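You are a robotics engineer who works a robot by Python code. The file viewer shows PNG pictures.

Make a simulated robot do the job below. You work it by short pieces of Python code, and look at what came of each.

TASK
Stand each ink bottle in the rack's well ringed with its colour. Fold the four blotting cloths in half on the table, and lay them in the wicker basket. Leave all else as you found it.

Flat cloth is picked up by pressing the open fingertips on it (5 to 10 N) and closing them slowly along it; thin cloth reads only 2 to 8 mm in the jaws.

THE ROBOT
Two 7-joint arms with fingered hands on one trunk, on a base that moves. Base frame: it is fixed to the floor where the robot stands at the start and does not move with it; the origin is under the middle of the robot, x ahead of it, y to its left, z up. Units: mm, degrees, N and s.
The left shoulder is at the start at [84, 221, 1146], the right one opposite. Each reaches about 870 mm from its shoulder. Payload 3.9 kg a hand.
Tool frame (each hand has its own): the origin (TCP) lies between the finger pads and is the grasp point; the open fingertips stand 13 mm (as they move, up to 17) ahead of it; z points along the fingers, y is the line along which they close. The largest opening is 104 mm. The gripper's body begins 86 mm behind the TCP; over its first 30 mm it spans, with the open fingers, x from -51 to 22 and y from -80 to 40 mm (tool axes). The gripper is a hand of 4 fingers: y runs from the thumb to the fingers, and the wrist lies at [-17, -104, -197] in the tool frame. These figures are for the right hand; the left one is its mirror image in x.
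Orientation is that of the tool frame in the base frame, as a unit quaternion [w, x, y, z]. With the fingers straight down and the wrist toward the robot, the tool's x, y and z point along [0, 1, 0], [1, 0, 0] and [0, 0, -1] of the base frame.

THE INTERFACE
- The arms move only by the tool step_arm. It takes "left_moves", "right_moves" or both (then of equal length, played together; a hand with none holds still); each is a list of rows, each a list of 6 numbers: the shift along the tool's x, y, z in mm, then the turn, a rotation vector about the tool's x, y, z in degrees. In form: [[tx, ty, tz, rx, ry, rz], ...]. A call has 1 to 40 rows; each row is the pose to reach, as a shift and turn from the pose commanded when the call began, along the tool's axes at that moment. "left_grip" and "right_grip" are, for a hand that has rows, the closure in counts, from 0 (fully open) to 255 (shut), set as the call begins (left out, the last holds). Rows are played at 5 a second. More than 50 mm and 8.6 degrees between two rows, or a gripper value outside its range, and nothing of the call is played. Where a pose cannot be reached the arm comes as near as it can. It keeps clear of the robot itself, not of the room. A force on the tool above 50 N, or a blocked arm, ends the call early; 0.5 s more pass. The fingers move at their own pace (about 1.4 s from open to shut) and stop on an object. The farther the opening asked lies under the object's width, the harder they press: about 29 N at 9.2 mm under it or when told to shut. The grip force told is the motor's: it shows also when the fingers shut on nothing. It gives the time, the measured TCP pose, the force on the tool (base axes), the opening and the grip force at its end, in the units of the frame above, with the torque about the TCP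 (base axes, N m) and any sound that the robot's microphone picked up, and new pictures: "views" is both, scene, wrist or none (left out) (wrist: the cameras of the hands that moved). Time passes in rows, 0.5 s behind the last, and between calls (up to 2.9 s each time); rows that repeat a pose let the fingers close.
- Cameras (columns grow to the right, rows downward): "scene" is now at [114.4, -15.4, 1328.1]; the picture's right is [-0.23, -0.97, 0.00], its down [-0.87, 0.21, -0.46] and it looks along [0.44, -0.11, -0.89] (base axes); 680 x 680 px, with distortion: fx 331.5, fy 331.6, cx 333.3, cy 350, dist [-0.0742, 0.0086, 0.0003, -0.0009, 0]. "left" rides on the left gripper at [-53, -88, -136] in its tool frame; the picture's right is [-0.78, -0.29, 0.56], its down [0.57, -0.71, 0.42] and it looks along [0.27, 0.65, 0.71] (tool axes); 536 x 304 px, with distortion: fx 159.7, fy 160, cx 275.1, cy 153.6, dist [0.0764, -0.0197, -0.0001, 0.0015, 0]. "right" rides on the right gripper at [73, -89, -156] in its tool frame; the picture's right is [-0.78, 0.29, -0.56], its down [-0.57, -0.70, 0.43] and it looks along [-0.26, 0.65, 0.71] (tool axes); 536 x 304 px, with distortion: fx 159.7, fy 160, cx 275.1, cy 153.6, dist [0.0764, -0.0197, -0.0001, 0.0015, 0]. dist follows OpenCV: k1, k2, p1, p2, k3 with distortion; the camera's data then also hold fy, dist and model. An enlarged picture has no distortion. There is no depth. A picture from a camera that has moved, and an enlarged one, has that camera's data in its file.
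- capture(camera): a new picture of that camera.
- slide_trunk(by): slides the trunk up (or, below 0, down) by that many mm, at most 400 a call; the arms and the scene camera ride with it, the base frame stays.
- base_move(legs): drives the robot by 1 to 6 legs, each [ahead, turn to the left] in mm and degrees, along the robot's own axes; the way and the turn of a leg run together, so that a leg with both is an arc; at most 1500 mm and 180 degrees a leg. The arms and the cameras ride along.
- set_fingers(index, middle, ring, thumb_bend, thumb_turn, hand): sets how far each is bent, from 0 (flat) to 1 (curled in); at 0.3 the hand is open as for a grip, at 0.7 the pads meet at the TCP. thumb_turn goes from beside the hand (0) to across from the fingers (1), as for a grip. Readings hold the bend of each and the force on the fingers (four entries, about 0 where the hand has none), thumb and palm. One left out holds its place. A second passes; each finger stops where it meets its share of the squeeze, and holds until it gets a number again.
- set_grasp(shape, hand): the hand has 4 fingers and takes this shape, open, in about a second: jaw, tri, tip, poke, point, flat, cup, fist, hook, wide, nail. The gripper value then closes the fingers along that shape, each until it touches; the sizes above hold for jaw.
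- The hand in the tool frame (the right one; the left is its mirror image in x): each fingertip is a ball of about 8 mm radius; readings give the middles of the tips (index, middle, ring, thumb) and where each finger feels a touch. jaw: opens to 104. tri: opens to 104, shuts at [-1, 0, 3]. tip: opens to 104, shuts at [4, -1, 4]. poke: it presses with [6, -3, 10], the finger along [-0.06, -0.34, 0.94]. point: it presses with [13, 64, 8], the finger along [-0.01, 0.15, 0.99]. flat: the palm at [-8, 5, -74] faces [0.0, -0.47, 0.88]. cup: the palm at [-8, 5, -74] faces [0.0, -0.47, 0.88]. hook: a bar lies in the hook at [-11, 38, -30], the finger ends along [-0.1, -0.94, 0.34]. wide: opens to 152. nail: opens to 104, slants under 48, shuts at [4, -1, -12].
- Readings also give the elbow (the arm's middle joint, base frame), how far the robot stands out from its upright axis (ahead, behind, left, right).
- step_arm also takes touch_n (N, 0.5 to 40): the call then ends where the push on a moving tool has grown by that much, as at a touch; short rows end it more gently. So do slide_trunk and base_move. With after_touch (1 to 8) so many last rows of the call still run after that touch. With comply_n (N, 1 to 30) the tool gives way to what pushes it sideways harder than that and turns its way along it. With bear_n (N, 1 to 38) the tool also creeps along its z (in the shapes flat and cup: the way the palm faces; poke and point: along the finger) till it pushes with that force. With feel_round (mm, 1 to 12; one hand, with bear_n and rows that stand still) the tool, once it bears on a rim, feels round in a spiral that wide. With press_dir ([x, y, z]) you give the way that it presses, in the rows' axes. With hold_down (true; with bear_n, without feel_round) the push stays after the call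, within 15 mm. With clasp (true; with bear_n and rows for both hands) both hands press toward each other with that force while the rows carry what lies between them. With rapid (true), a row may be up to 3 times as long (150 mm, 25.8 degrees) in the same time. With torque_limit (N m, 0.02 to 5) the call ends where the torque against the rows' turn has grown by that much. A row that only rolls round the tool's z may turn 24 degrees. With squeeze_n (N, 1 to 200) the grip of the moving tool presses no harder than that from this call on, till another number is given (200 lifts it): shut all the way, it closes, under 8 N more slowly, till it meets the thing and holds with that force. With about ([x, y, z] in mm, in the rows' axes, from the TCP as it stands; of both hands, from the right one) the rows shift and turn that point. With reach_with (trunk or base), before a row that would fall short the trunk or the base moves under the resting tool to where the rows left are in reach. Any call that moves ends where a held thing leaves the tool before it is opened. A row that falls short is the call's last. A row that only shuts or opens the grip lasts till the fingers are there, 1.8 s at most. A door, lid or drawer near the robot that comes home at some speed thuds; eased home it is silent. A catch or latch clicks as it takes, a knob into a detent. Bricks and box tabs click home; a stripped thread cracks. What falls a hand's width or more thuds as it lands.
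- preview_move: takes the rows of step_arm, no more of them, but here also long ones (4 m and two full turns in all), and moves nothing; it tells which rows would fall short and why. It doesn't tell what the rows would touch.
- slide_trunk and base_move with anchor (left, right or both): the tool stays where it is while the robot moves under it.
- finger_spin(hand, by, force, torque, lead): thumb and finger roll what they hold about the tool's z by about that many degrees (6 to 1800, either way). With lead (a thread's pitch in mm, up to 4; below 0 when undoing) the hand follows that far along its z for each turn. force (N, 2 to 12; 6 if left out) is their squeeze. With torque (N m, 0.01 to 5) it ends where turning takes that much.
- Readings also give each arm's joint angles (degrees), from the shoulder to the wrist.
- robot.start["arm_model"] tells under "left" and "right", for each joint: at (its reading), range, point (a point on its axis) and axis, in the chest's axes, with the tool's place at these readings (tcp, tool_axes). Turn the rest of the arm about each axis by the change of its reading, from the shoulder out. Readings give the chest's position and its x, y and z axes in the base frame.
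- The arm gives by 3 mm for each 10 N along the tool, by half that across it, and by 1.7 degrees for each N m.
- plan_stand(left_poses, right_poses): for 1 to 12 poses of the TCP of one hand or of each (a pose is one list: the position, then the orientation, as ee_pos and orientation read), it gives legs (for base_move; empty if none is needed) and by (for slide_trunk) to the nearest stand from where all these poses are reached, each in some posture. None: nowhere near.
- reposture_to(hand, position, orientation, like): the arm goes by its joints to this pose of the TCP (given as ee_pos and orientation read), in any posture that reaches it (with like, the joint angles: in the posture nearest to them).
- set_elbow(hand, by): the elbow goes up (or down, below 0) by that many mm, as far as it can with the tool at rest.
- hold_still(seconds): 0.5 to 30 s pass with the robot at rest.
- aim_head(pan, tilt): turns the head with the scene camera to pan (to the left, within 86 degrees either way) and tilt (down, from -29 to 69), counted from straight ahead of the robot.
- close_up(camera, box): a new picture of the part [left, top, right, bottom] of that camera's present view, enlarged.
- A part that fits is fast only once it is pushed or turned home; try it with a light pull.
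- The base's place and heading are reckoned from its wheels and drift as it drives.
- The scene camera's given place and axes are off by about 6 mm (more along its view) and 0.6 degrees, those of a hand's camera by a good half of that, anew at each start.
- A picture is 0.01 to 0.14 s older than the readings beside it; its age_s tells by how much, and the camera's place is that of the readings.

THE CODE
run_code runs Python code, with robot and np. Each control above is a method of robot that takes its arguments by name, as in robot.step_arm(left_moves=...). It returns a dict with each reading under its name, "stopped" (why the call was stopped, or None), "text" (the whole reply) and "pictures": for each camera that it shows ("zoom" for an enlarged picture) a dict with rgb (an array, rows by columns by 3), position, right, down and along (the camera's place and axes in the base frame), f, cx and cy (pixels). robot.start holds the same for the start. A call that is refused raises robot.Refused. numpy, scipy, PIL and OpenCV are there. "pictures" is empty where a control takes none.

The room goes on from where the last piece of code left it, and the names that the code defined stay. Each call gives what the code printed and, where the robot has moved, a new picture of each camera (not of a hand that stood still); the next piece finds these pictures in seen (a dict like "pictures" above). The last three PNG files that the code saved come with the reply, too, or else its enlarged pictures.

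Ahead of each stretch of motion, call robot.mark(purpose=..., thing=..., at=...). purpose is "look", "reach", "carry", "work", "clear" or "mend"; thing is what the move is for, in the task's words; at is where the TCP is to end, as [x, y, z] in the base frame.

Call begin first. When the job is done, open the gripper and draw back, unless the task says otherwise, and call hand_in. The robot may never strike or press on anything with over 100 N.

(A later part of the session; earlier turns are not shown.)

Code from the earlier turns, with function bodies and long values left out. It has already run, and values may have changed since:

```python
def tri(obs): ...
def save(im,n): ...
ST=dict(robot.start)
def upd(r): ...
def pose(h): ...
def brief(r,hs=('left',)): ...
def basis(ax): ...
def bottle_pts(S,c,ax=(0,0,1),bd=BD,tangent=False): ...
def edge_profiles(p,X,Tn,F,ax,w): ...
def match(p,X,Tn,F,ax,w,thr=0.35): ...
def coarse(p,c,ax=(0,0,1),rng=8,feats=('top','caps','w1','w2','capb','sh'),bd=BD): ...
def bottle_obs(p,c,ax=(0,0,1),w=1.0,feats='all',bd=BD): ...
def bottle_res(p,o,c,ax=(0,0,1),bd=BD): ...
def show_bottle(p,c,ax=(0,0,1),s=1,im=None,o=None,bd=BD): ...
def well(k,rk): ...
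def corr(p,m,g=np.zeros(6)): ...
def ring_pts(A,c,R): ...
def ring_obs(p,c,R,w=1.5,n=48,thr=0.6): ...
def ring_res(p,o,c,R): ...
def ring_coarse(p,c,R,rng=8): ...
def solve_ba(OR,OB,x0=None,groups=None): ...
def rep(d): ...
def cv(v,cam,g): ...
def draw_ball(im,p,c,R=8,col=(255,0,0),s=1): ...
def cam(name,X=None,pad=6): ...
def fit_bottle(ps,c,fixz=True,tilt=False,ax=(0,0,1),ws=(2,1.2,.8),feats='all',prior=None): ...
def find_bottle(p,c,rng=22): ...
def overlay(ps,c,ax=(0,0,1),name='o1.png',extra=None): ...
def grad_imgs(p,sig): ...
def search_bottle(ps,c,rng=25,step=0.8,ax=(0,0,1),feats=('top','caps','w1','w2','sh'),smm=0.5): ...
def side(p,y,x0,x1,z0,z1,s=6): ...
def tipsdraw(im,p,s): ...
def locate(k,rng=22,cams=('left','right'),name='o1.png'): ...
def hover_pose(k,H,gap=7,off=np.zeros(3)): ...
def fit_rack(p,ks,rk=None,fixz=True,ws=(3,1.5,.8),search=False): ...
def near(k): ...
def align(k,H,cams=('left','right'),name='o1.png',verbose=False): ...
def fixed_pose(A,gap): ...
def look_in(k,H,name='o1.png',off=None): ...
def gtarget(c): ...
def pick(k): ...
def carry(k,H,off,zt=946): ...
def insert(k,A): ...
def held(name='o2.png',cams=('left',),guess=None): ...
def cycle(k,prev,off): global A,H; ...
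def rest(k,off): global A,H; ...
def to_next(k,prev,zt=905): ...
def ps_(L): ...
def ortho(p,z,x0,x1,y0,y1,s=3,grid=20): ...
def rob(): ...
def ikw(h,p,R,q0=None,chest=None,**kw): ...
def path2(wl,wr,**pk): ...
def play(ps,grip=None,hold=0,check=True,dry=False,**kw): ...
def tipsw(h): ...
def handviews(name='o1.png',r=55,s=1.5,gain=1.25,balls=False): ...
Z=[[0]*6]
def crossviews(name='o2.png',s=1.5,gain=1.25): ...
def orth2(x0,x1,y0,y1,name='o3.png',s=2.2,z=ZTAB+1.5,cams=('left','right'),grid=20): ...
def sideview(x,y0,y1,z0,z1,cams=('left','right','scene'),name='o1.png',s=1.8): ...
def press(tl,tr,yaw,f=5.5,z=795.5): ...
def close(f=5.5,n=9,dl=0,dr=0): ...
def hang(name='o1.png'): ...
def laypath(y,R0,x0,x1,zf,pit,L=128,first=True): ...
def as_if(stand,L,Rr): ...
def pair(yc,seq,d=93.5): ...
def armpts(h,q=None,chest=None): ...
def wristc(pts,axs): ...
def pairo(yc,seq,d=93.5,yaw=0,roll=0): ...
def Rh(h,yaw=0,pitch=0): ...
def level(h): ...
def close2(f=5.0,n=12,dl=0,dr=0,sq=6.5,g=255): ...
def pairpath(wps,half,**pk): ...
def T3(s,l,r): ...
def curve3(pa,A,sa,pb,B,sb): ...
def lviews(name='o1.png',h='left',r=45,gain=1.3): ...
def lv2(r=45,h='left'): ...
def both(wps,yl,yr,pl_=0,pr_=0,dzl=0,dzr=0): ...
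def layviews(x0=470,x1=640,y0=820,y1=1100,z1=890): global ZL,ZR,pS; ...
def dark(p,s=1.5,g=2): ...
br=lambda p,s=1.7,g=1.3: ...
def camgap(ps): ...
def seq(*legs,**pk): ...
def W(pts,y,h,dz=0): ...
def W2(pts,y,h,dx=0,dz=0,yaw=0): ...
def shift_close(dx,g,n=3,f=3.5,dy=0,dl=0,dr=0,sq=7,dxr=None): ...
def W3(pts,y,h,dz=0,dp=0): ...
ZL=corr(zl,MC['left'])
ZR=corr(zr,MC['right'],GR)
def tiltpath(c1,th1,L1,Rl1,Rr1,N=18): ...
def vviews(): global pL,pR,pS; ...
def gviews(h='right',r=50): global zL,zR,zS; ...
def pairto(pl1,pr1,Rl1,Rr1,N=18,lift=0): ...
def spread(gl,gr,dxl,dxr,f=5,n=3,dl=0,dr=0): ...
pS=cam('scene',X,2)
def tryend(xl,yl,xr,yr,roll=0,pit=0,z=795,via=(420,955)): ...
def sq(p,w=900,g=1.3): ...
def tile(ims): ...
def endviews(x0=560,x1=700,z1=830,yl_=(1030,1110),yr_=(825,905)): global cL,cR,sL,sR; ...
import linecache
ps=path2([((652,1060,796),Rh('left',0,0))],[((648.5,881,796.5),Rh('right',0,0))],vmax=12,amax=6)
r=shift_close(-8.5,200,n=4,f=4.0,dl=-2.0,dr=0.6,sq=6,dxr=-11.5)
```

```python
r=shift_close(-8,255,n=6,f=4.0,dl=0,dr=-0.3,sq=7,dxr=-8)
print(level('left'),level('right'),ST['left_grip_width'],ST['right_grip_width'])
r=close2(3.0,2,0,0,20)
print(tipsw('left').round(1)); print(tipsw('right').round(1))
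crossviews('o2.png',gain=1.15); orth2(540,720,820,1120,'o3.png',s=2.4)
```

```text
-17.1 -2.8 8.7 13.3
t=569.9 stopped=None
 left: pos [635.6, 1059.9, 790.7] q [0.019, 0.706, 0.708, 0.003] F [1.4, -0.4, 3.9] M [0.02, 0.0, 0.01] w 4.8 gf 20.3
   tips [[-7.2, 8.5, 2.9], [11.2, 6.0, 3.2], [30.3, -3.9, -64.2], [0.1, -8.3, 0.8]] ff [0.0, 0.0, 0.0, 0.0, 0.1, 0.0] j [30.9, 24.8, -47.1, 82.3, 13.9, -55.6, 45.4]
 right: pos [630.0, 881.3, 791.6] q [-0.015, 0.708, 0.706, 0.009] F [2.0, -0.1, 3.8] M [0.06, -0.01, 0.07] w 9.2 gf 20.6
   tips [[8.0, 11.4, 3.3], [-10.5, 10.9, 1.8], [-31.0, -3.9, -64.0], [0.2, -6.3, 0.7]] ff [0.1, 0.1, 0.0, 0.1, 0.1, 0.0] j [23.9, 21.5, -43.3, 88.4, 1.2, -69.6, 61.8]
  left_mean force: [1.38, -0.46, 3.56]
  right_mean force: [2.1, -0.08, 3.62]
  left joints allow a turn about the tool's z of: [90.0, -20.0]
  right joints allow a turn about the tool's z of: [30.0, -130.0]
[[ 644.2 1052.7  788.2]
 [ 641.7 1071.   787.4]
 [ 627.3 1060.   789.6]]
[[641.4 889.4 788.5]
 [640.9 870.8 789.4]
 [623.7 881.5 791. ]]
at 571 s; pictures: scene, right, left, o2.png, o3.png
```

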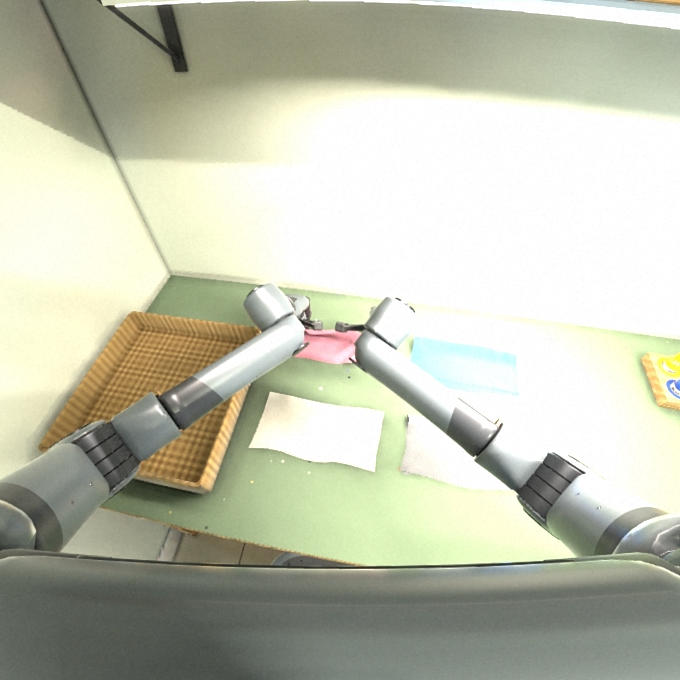

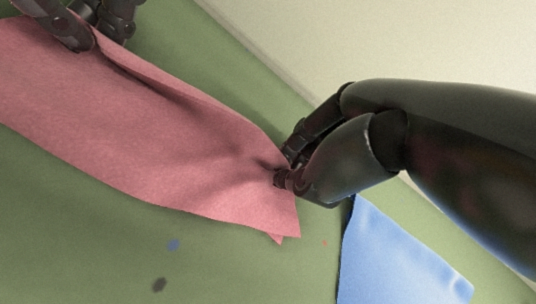

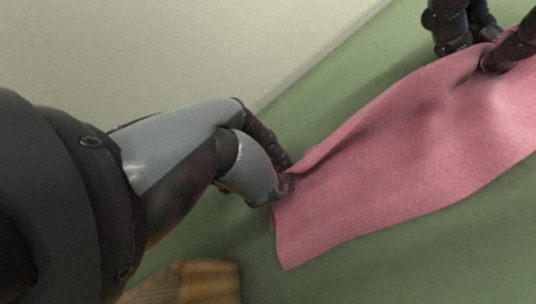

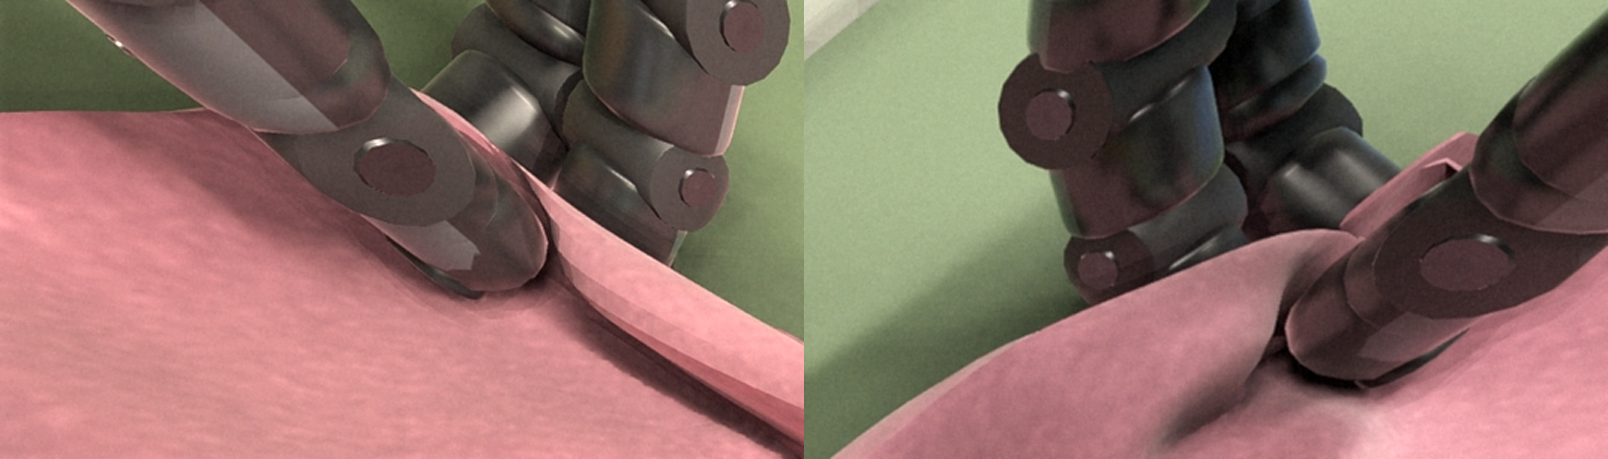

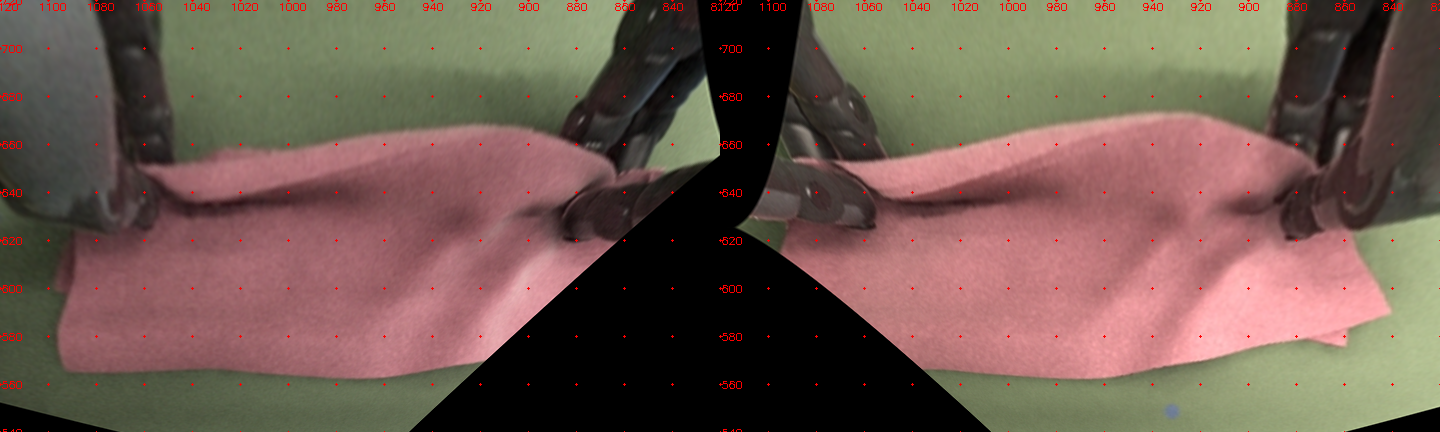

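```python
robot.mark(purpose='carry',thing='pink blotting cloth',at=[600.,1059.,930.])
ps=path2([((630,1059,830),Rh('left',0,0),20),((590,1059,930),Rh('left',0,0))],[((626,882,830),Rh('right',0,0),20),((590,882,930),Rh('right',0,0))],vmax=16,amax=4)
print(camgap(ps),len(ps['left']))
r=play(ps,hold=1); brief(r,('left','right'))
layviews(530,650,820,1110,930)
```

```text
62 14
t=573.8 stopped=None
 left: pos [590.1, 1059.3, 928.6] q [0.004, 0.706, 0.708, -0.008] F [-0.2, 0.1, 0.2] M [0.0, -0.01, -0.01] w 0.4 gf 20.0
   tips [[-6.3, 6.8, 4.2], [11.8, 6.0, 4.7], [30.3, -3.9, -64.2], [0.5, -8.0, 2.7]] ff [0.0, 0.0, 0.0, 0.0, 0.1, 0.0] j [31.8, 32.4, -39.9, 108.1, 22.1, -79.5, 44.7]
 right: pos [589.1, 882.6, 927.7] q [-0.012, 0.708, 0.706, 0.004] F [0.4, -0.5, -0.4] M [0.07, 0.02, 0.04] w 7.5 gf 20.4
   tips [[8.0, 11.4, 3.3], [-10.9, 9.4, 3.5], [-31.0, -3.9, -64.0], [0.7, -5.6, 0.9]] ff [0.0, 0.0, 0.0, 0.1, 0.1, 0.0] j [25.6, 23.0, -38.1, 110.9, 4.9, -93.1, 57.7]
  left joints allow a turn about the tool's z of: [210.0, -20.0]
  right joints allow a turn about the tool's z of: [30.0, -240.0]
at 574 s; pictures: scene, right, left, o3.png, o1.png, o2.png
```

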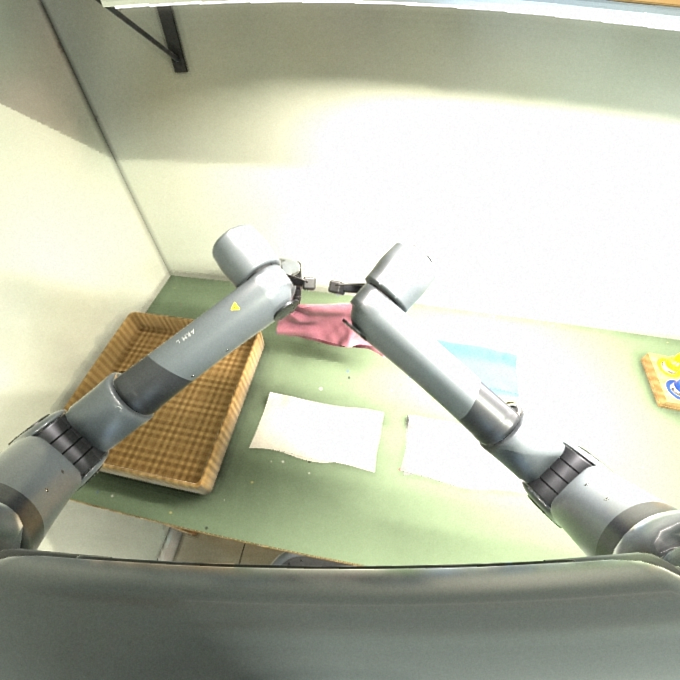

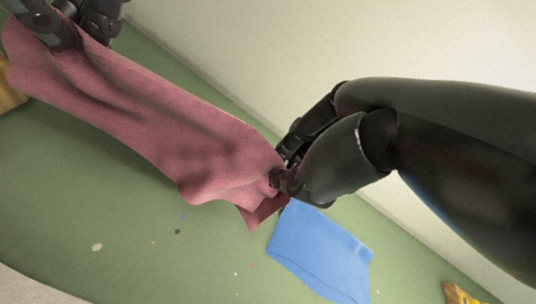

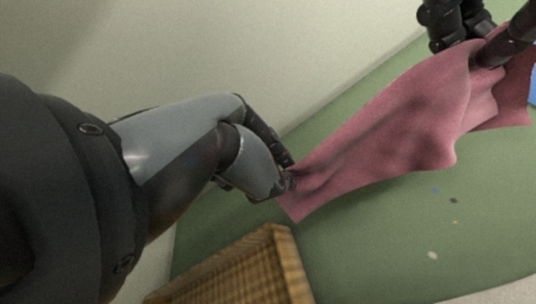

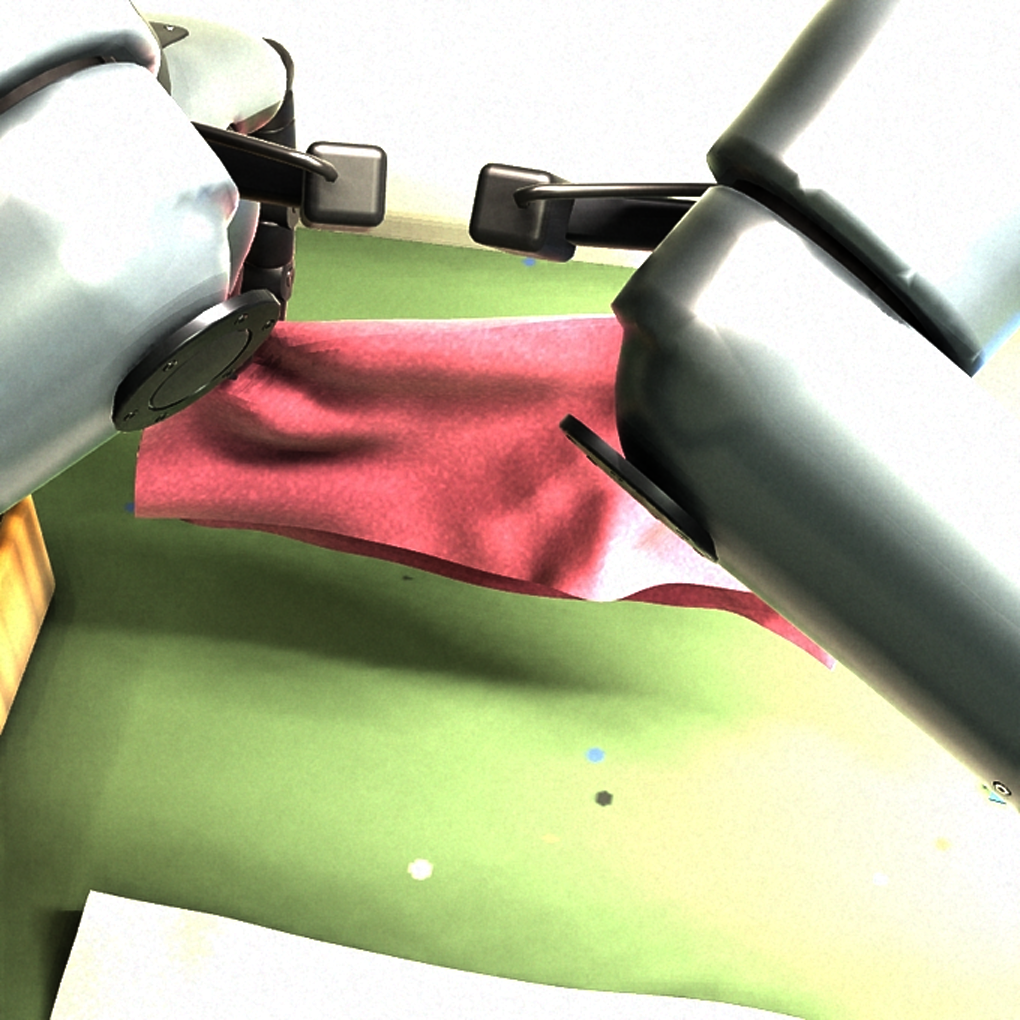

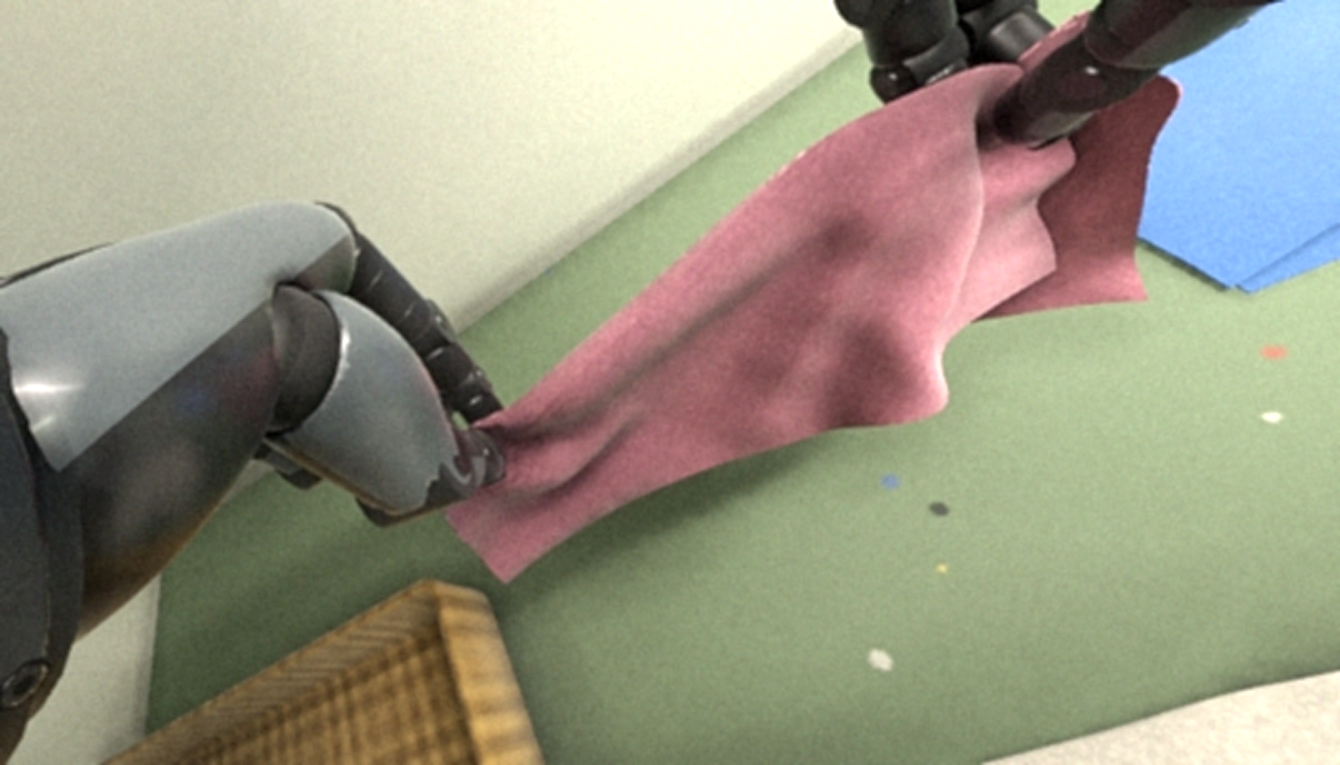

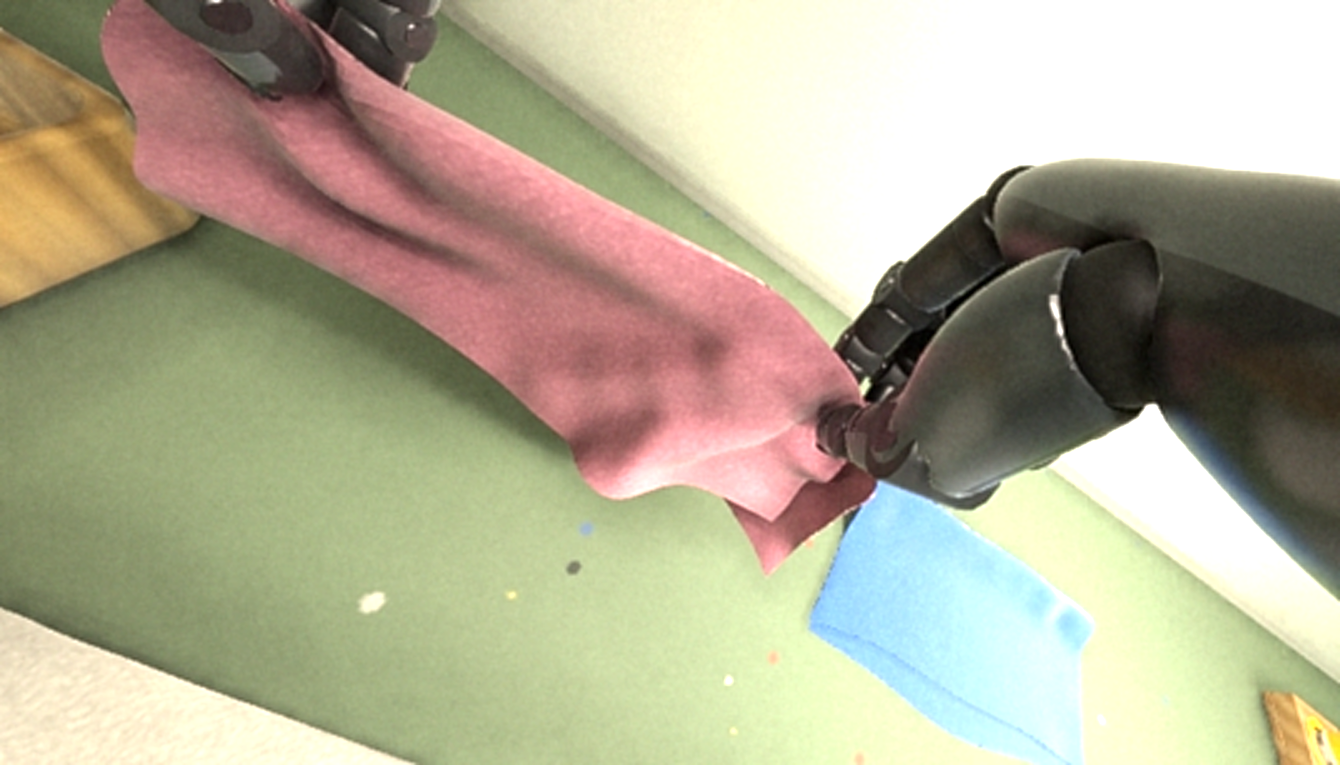

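```python
f=lambda u,v:(u/2.5,v/2.5); g=lambda u,v:(u/1.5,v/1.5)
print('top R',tri([(ZL,*f(1055,272)),(ZR,*f(772,520))]))
print('bot R',tri([(ZL,*f(1147,299)),(ZR,*f(768,575))]), tri([(ZL,*f(1147,299)),(ZR,*f(768,575)),(pS,*g(833,668))]))
print('top L',tri([(ZL,*f(508,582)),(pS,*g(135,516))]), tri([(ZL,*f(508,582)),(ZR,*f(150,188))]))
print('bump',tri([(ZL,*f(940,410)),(ZR,*f(615,497))]))
X=np.array([(x,y,z) for x in (570,610) for y in (1000,1110) for z in (800,935)],float)
a=cam('scene',X,0); b=cam('left',X,0); c=cam('right',X,0)
save(br(a,1.3,1.0),'o1.png'); save(br(b,1.5,1.3),'o2.png'); save(br(c,1.5,1.3),'o3.png')
```

```text
top R (array([572.32, 864.9 , 847.9 ]), [0.7, 0.7])
bot R (array([553.6 , 851.95, 836.56]), [0.2, 0.2]) (array([551.86, 856.42, 844.54]), [0.9, 1.1, 0.4])
top L (array([ 562.94, 1092.03,  861.53]), [0.2, 0.2]) (array([ 562.06, 1091.12,  864.45]), [0.1, 0.1])
bump (array([545.22, 931.15, 868.22]), [0.4, 0.4])
at 574 s; pictures: o1.png, o2.png, o3.png
```

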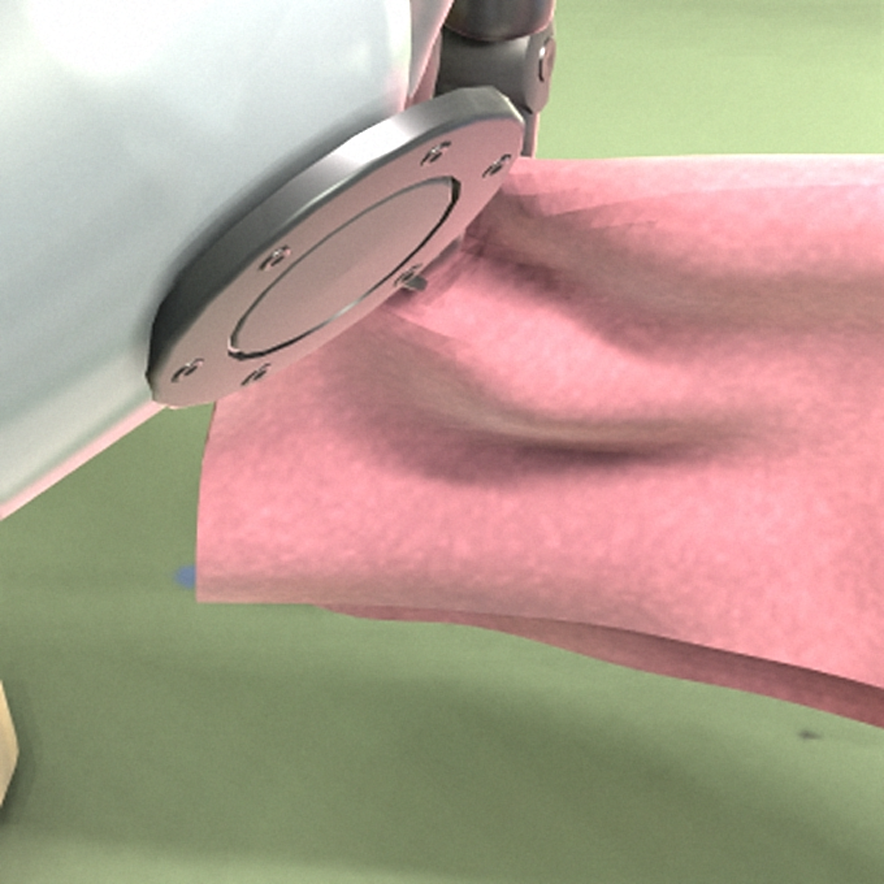

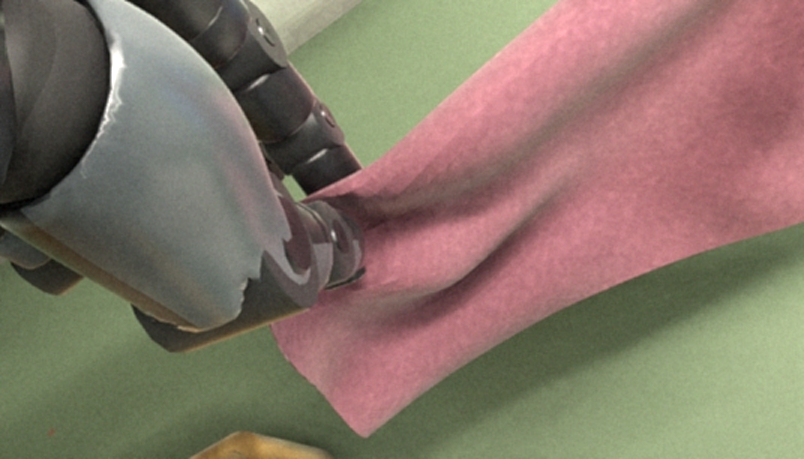

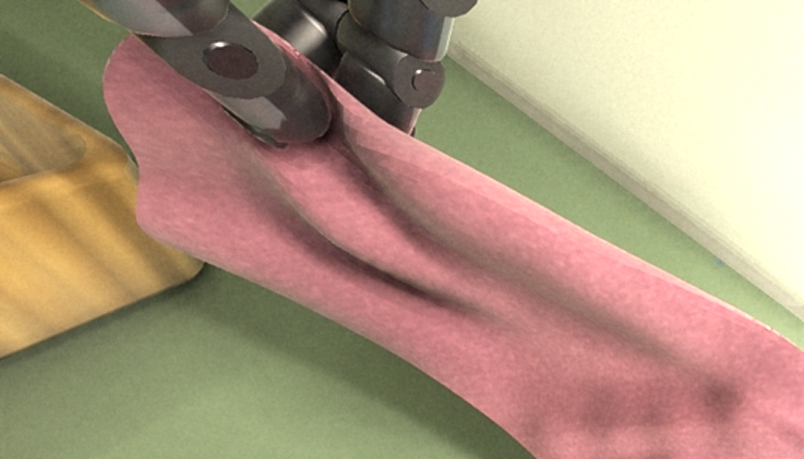

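```python
YL,YR=1373,1196.5
wl=[((560,1075,968),Rh('left',0,0),40),((450,1300,968),Rh('left',0,3),60),((432,YL,930),Rh('left',0,6),25),((436,YL,885),Rh('left',0,8))]
wr=[((560,898.5,968),Rh('right',0,0),40),((450,1123.5,968),Rh('right',0,3),60),((432,YR,930),Rh('right',0,6),25),((436,YR,885),Rh('right',0,8))]
ps=path2(wl,wr,vmax=30,amax=6); print(len(ps['left']),camgap(ps)); print(play(ps,dry=True))
for pit in (0,5,10):
    for x in (500,515,530):
        print(pit,x,tryend(x,YL,x,YR,0,pit,808,via=(440,965)))
```

```text
19 60
every row is in reach
left fingertips at the last pose, as now bent (base frame): [[443.0, 1366.0, 880.0], [442.0, 1384.0, 880.0], [442.0, 1405.0, 948.0], [428.0, 1373.0, 884.0]]
right fingertips at the last pose, as now bent (base frame): [[446.0, 1205.0, 880.0], [444.0, 1186.0, 880.0], [441.0, 1165.0, 948.0], [430.0, 1198.0, 884.0]]
0 500 ok
0 515 ok
0 530 ok
5 500 ok
5 515 ok
5 530 ok
10 500 ok
10 515 ok
10 530 right hand would fall short: row 15 (row 15: the arm would meet the robot's body; short by 6.0 mm and 0.0 degrees; the last pose is in reach with the trunk moved by -150.
at 574 s; pictures: scene
```

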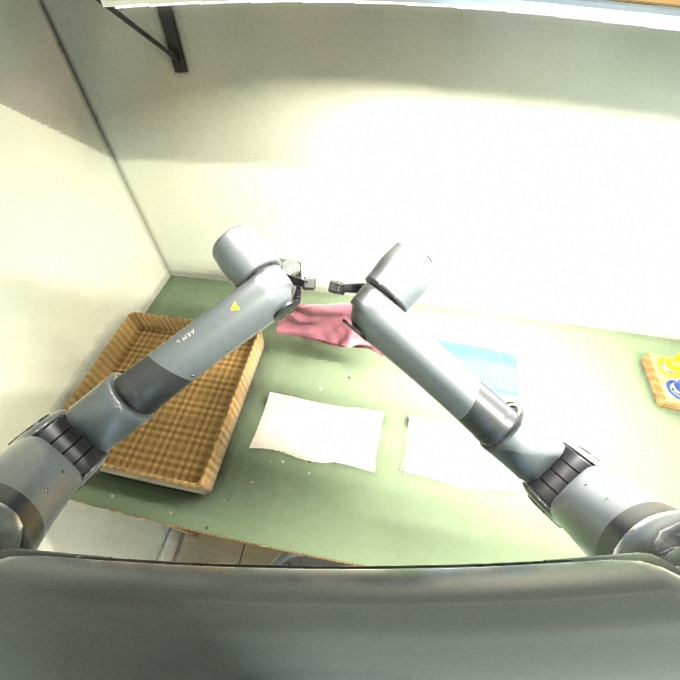

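```python
robot.mark(purpose='carry',thing='pink blotting cloth',at=[440.,1373.,888.])
wl=[((565,1070,970),Rh('left',0,0),40),((455,1335,970),Rh('left',0,3),60),((436,YL,935),Rh('left',0,6),25),((440,YL,888),Rh('left',0,8))]
wr=[((565,893.5,970),Rh('right',0,0),40),((455,1158.5,970),Rh('right',0,3),60),((436,YR,935),Rh('right',0,6),25),((440,YR,888),Rh('right',0,8))]
ps=path2(wl,wr,vmax=26,amax=5); print(len(ps['left']),camgap(ps))
print([ (p[0].round().tolist()) for p in ps['right']])
r=play(ps,hold=1); brief(r,('left','right')); print(ST['left_elbow'],ST['right_elbow'])
layviews(380,500,1140,1430,890)
```

```text
22 60
[[588.0, 883.0, 930.0], [584.0, 885.0, 936.0], [578.0, 888.0, 946.0], [569.0, 897.0, 958.0], [558.0, 912.0, 967.0], [548.0, 935.0, 970.0], [538.0, 958.0, 970.0], [529.0, 981.0, 970.0], [519.0, 1005.0, 970.0], [509.0, 1028.0, 970.0], [500.0, 1051.0, 970.0], [490.0, 1074.0, 970.0], [480.0, 1098.0, 970.0], [471.0, 1121.0, 969.0], [461.0, 1144.0, 967.0], [451.0, 1166.0, 960.0], [442.0, 1184.0, 946.0], [438.0, 1194.0, 927.0], [438.0, 1196.0, 910.0], [439.0, 1196.0, 898.0], [440.0, 1196.0, 891.0], [440.0, 1196.0, 888.0]]
t=579.0 stopped=None
 left: pos [440.5, 1373.9, 887.8] q [-0.044, 0.706, 0.704, -0.061] F [0.2, 0.1, 0.2] M [-0.02, 0.04, -0.01] w 0.0 gf 20.1
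   tips [[-7.0, 7.5, 4.3], [11.8, 6.0, 4.7], [30.3, -3.9, -64.2], [0.5, -8.0, 2.7]] ff [0.0, 0.0, 0.0, 0.0, 0.0, 0.0] j [-3.6, 54.9, 1.3, 110.9, 54.5, -71.2, 6.1]
 right: pos [440.5, 1196.5, 887.2] q [-0.057, 0.706, 0.704, -0.041] F [0.3, -0.5, -0.1] M [0.08, 0.03, 0.03] w 7.4 gf 19.8
   tips [[8.0, 11.4, 3.3], [-10.9, 8.9, 1.7], [-31.0, -3.9, -64.0], [0.7, -5.6, 0.9]] ff [0.0, 0.1, 0.1, 0.1, 0.0, 0.0] j [81.7, -3.4, -89.5, 75.6, 51.4, -82.8, 112.3]
  left joints allow a turn about the tool's z of: [180.0, -10.0]
  right joints allow a turn about the tool's z of: [20.0, -80.0]
[21.1, 1344.1, 1055.0] [376.0, 830.9, 1164.8]
at 580 s; pictures: scene, right, left, o3.png, o1.png, o2.png
```

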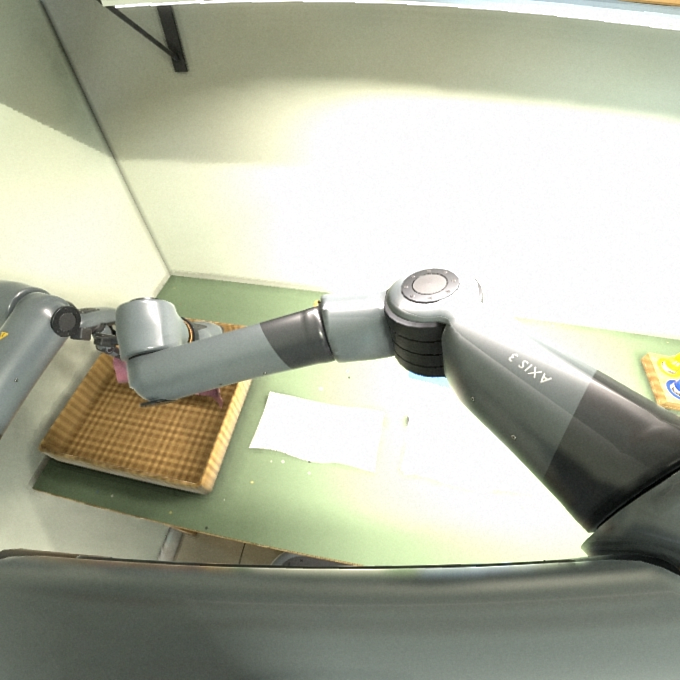

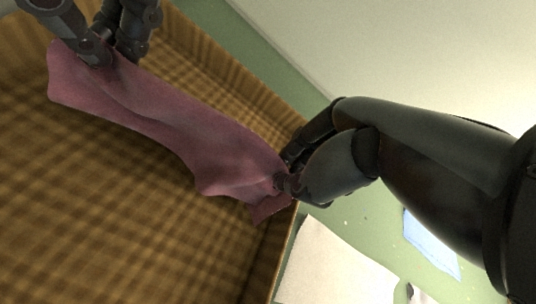

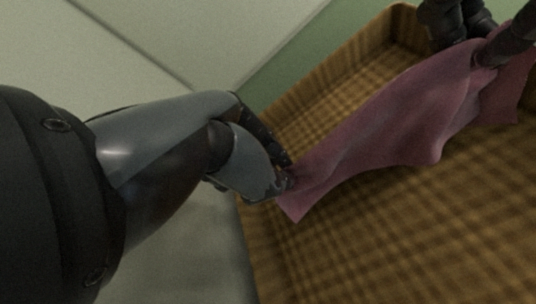

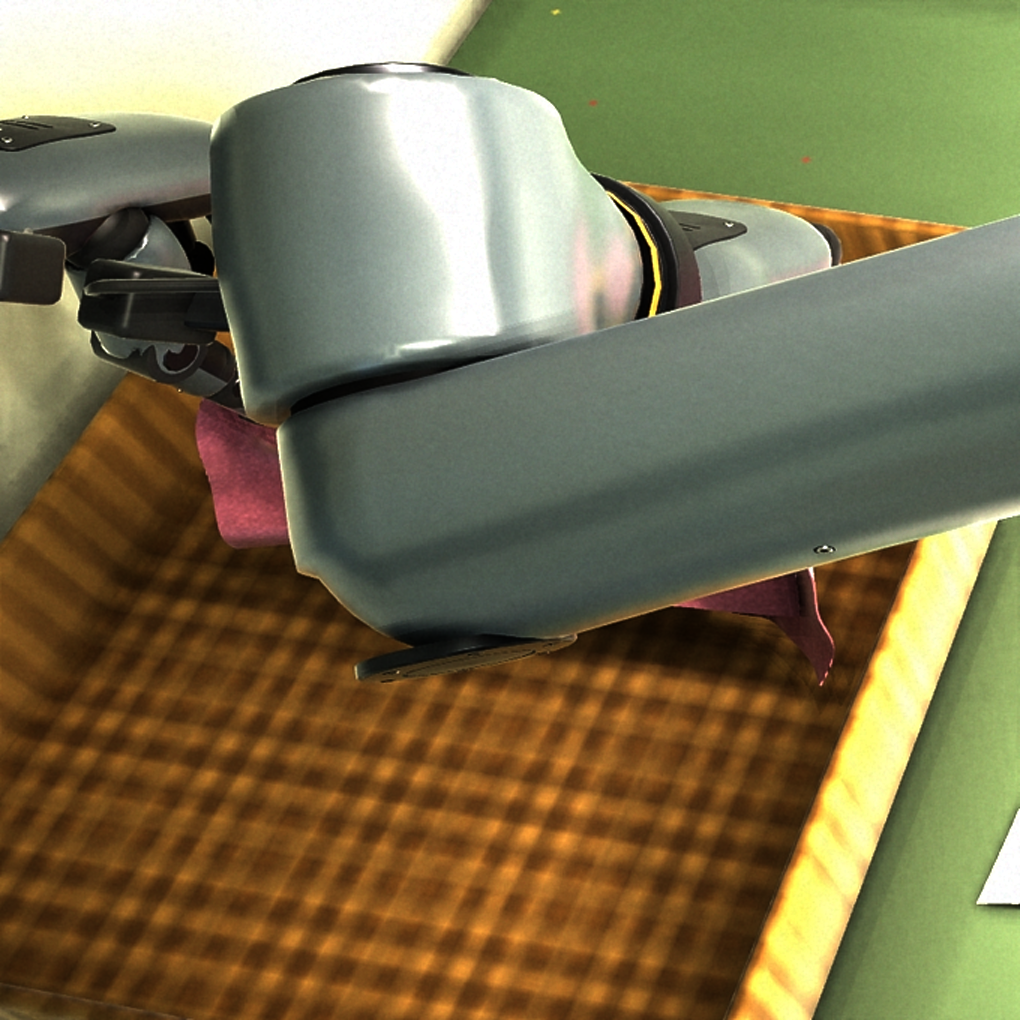

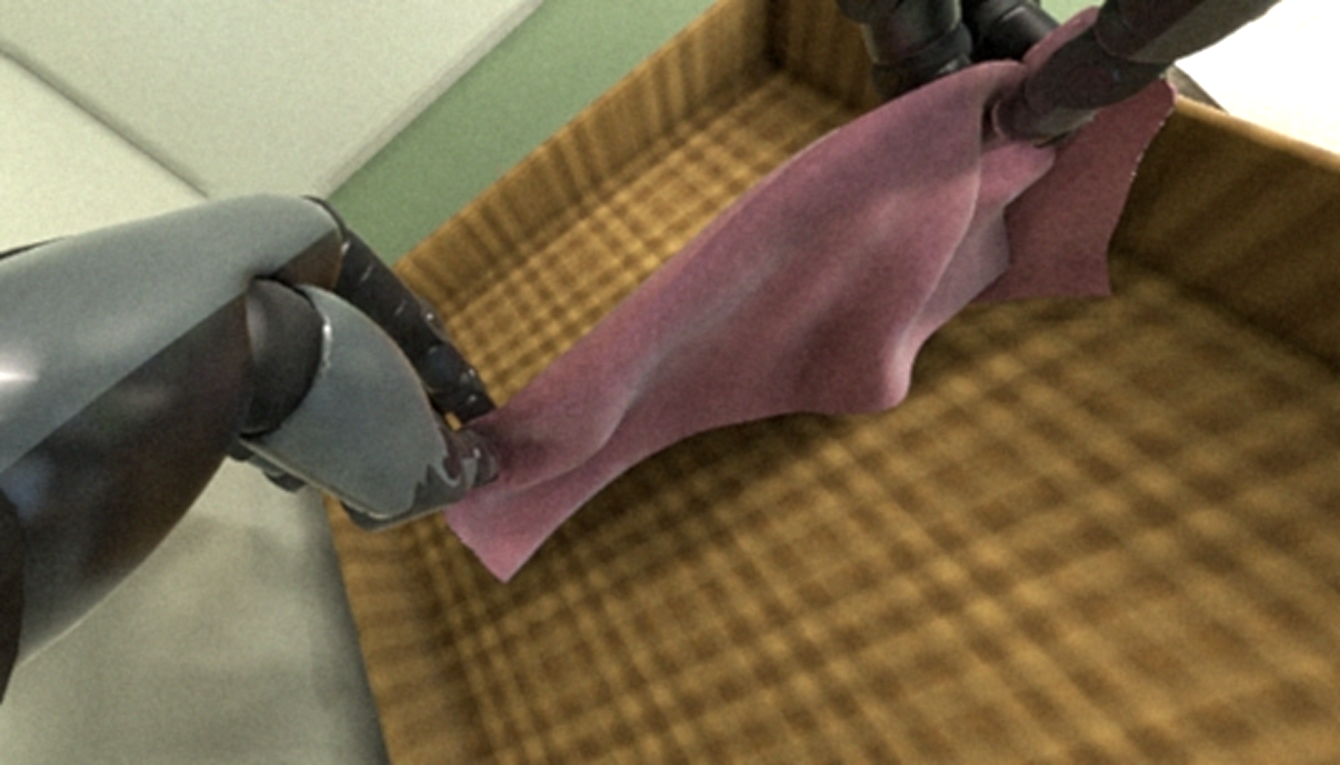

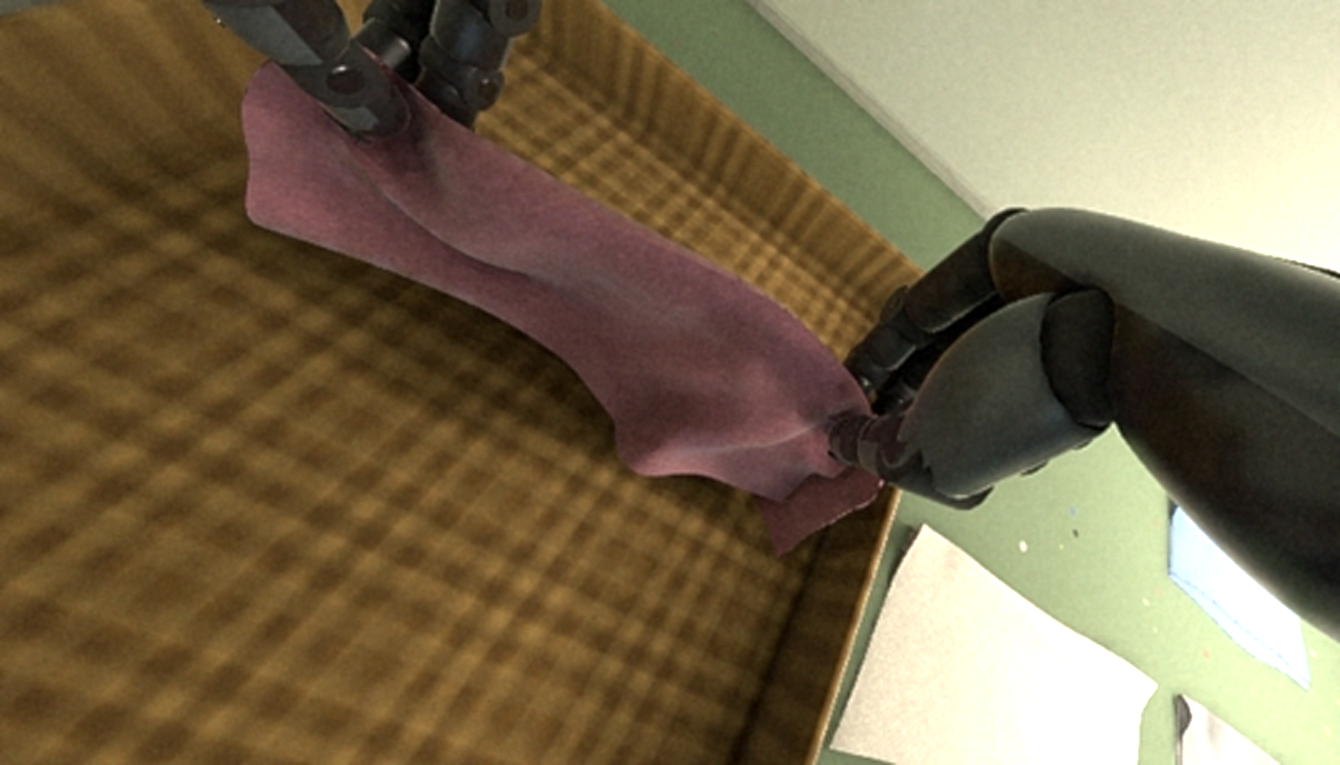

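```python
print('bot R',tri([(ZL,*f(1111,295)),(ZR,*f(779,556))]),'top R',tri([(ZL,*f(1009,272)),(ZR,*f(780,503))]),'top L',tri([(ZL,*f(508,582)),(ZR,*f(250,218))]))
robot.mark(purpose='carry',thing='pink blotting cloth',at=[466.,1378.,848.])
YL,YR=1378,1200.5
pts=[(452,870,10,10),(466,848,10)]
ps=path2(W3(pts,YL,'left'),W3(pts,YR,'right'),vmax=10,amax=4); print(len(ps['left']),camgap(ps))
r=play(ps); print(ST['stopped'],pose('left')[0],pose('right')[0],ST['left_ft_force'],ST['right_ft_force'])
layviews(380,500,1140,1430,850)
```

```text
bot R (array([ 397.7 , 1171.71,  804.64]), [2.0, 2.0]) top R (array([ 419.51, 1184.24,  807.55]), [2.0, 2.0]) top L (array([ 405.17, 1400.54,  832.49]), [1.7, 1.7])
8 62
None [ 466.1 1378.2  848. ] [ 465.2 1201.4  847.7] [-0.3, 0.2, 0.3] [0.4, -0.4, -0.2]
at 582 s; pictures: scene, right, left, o3.png, o1.png, o2.png
```

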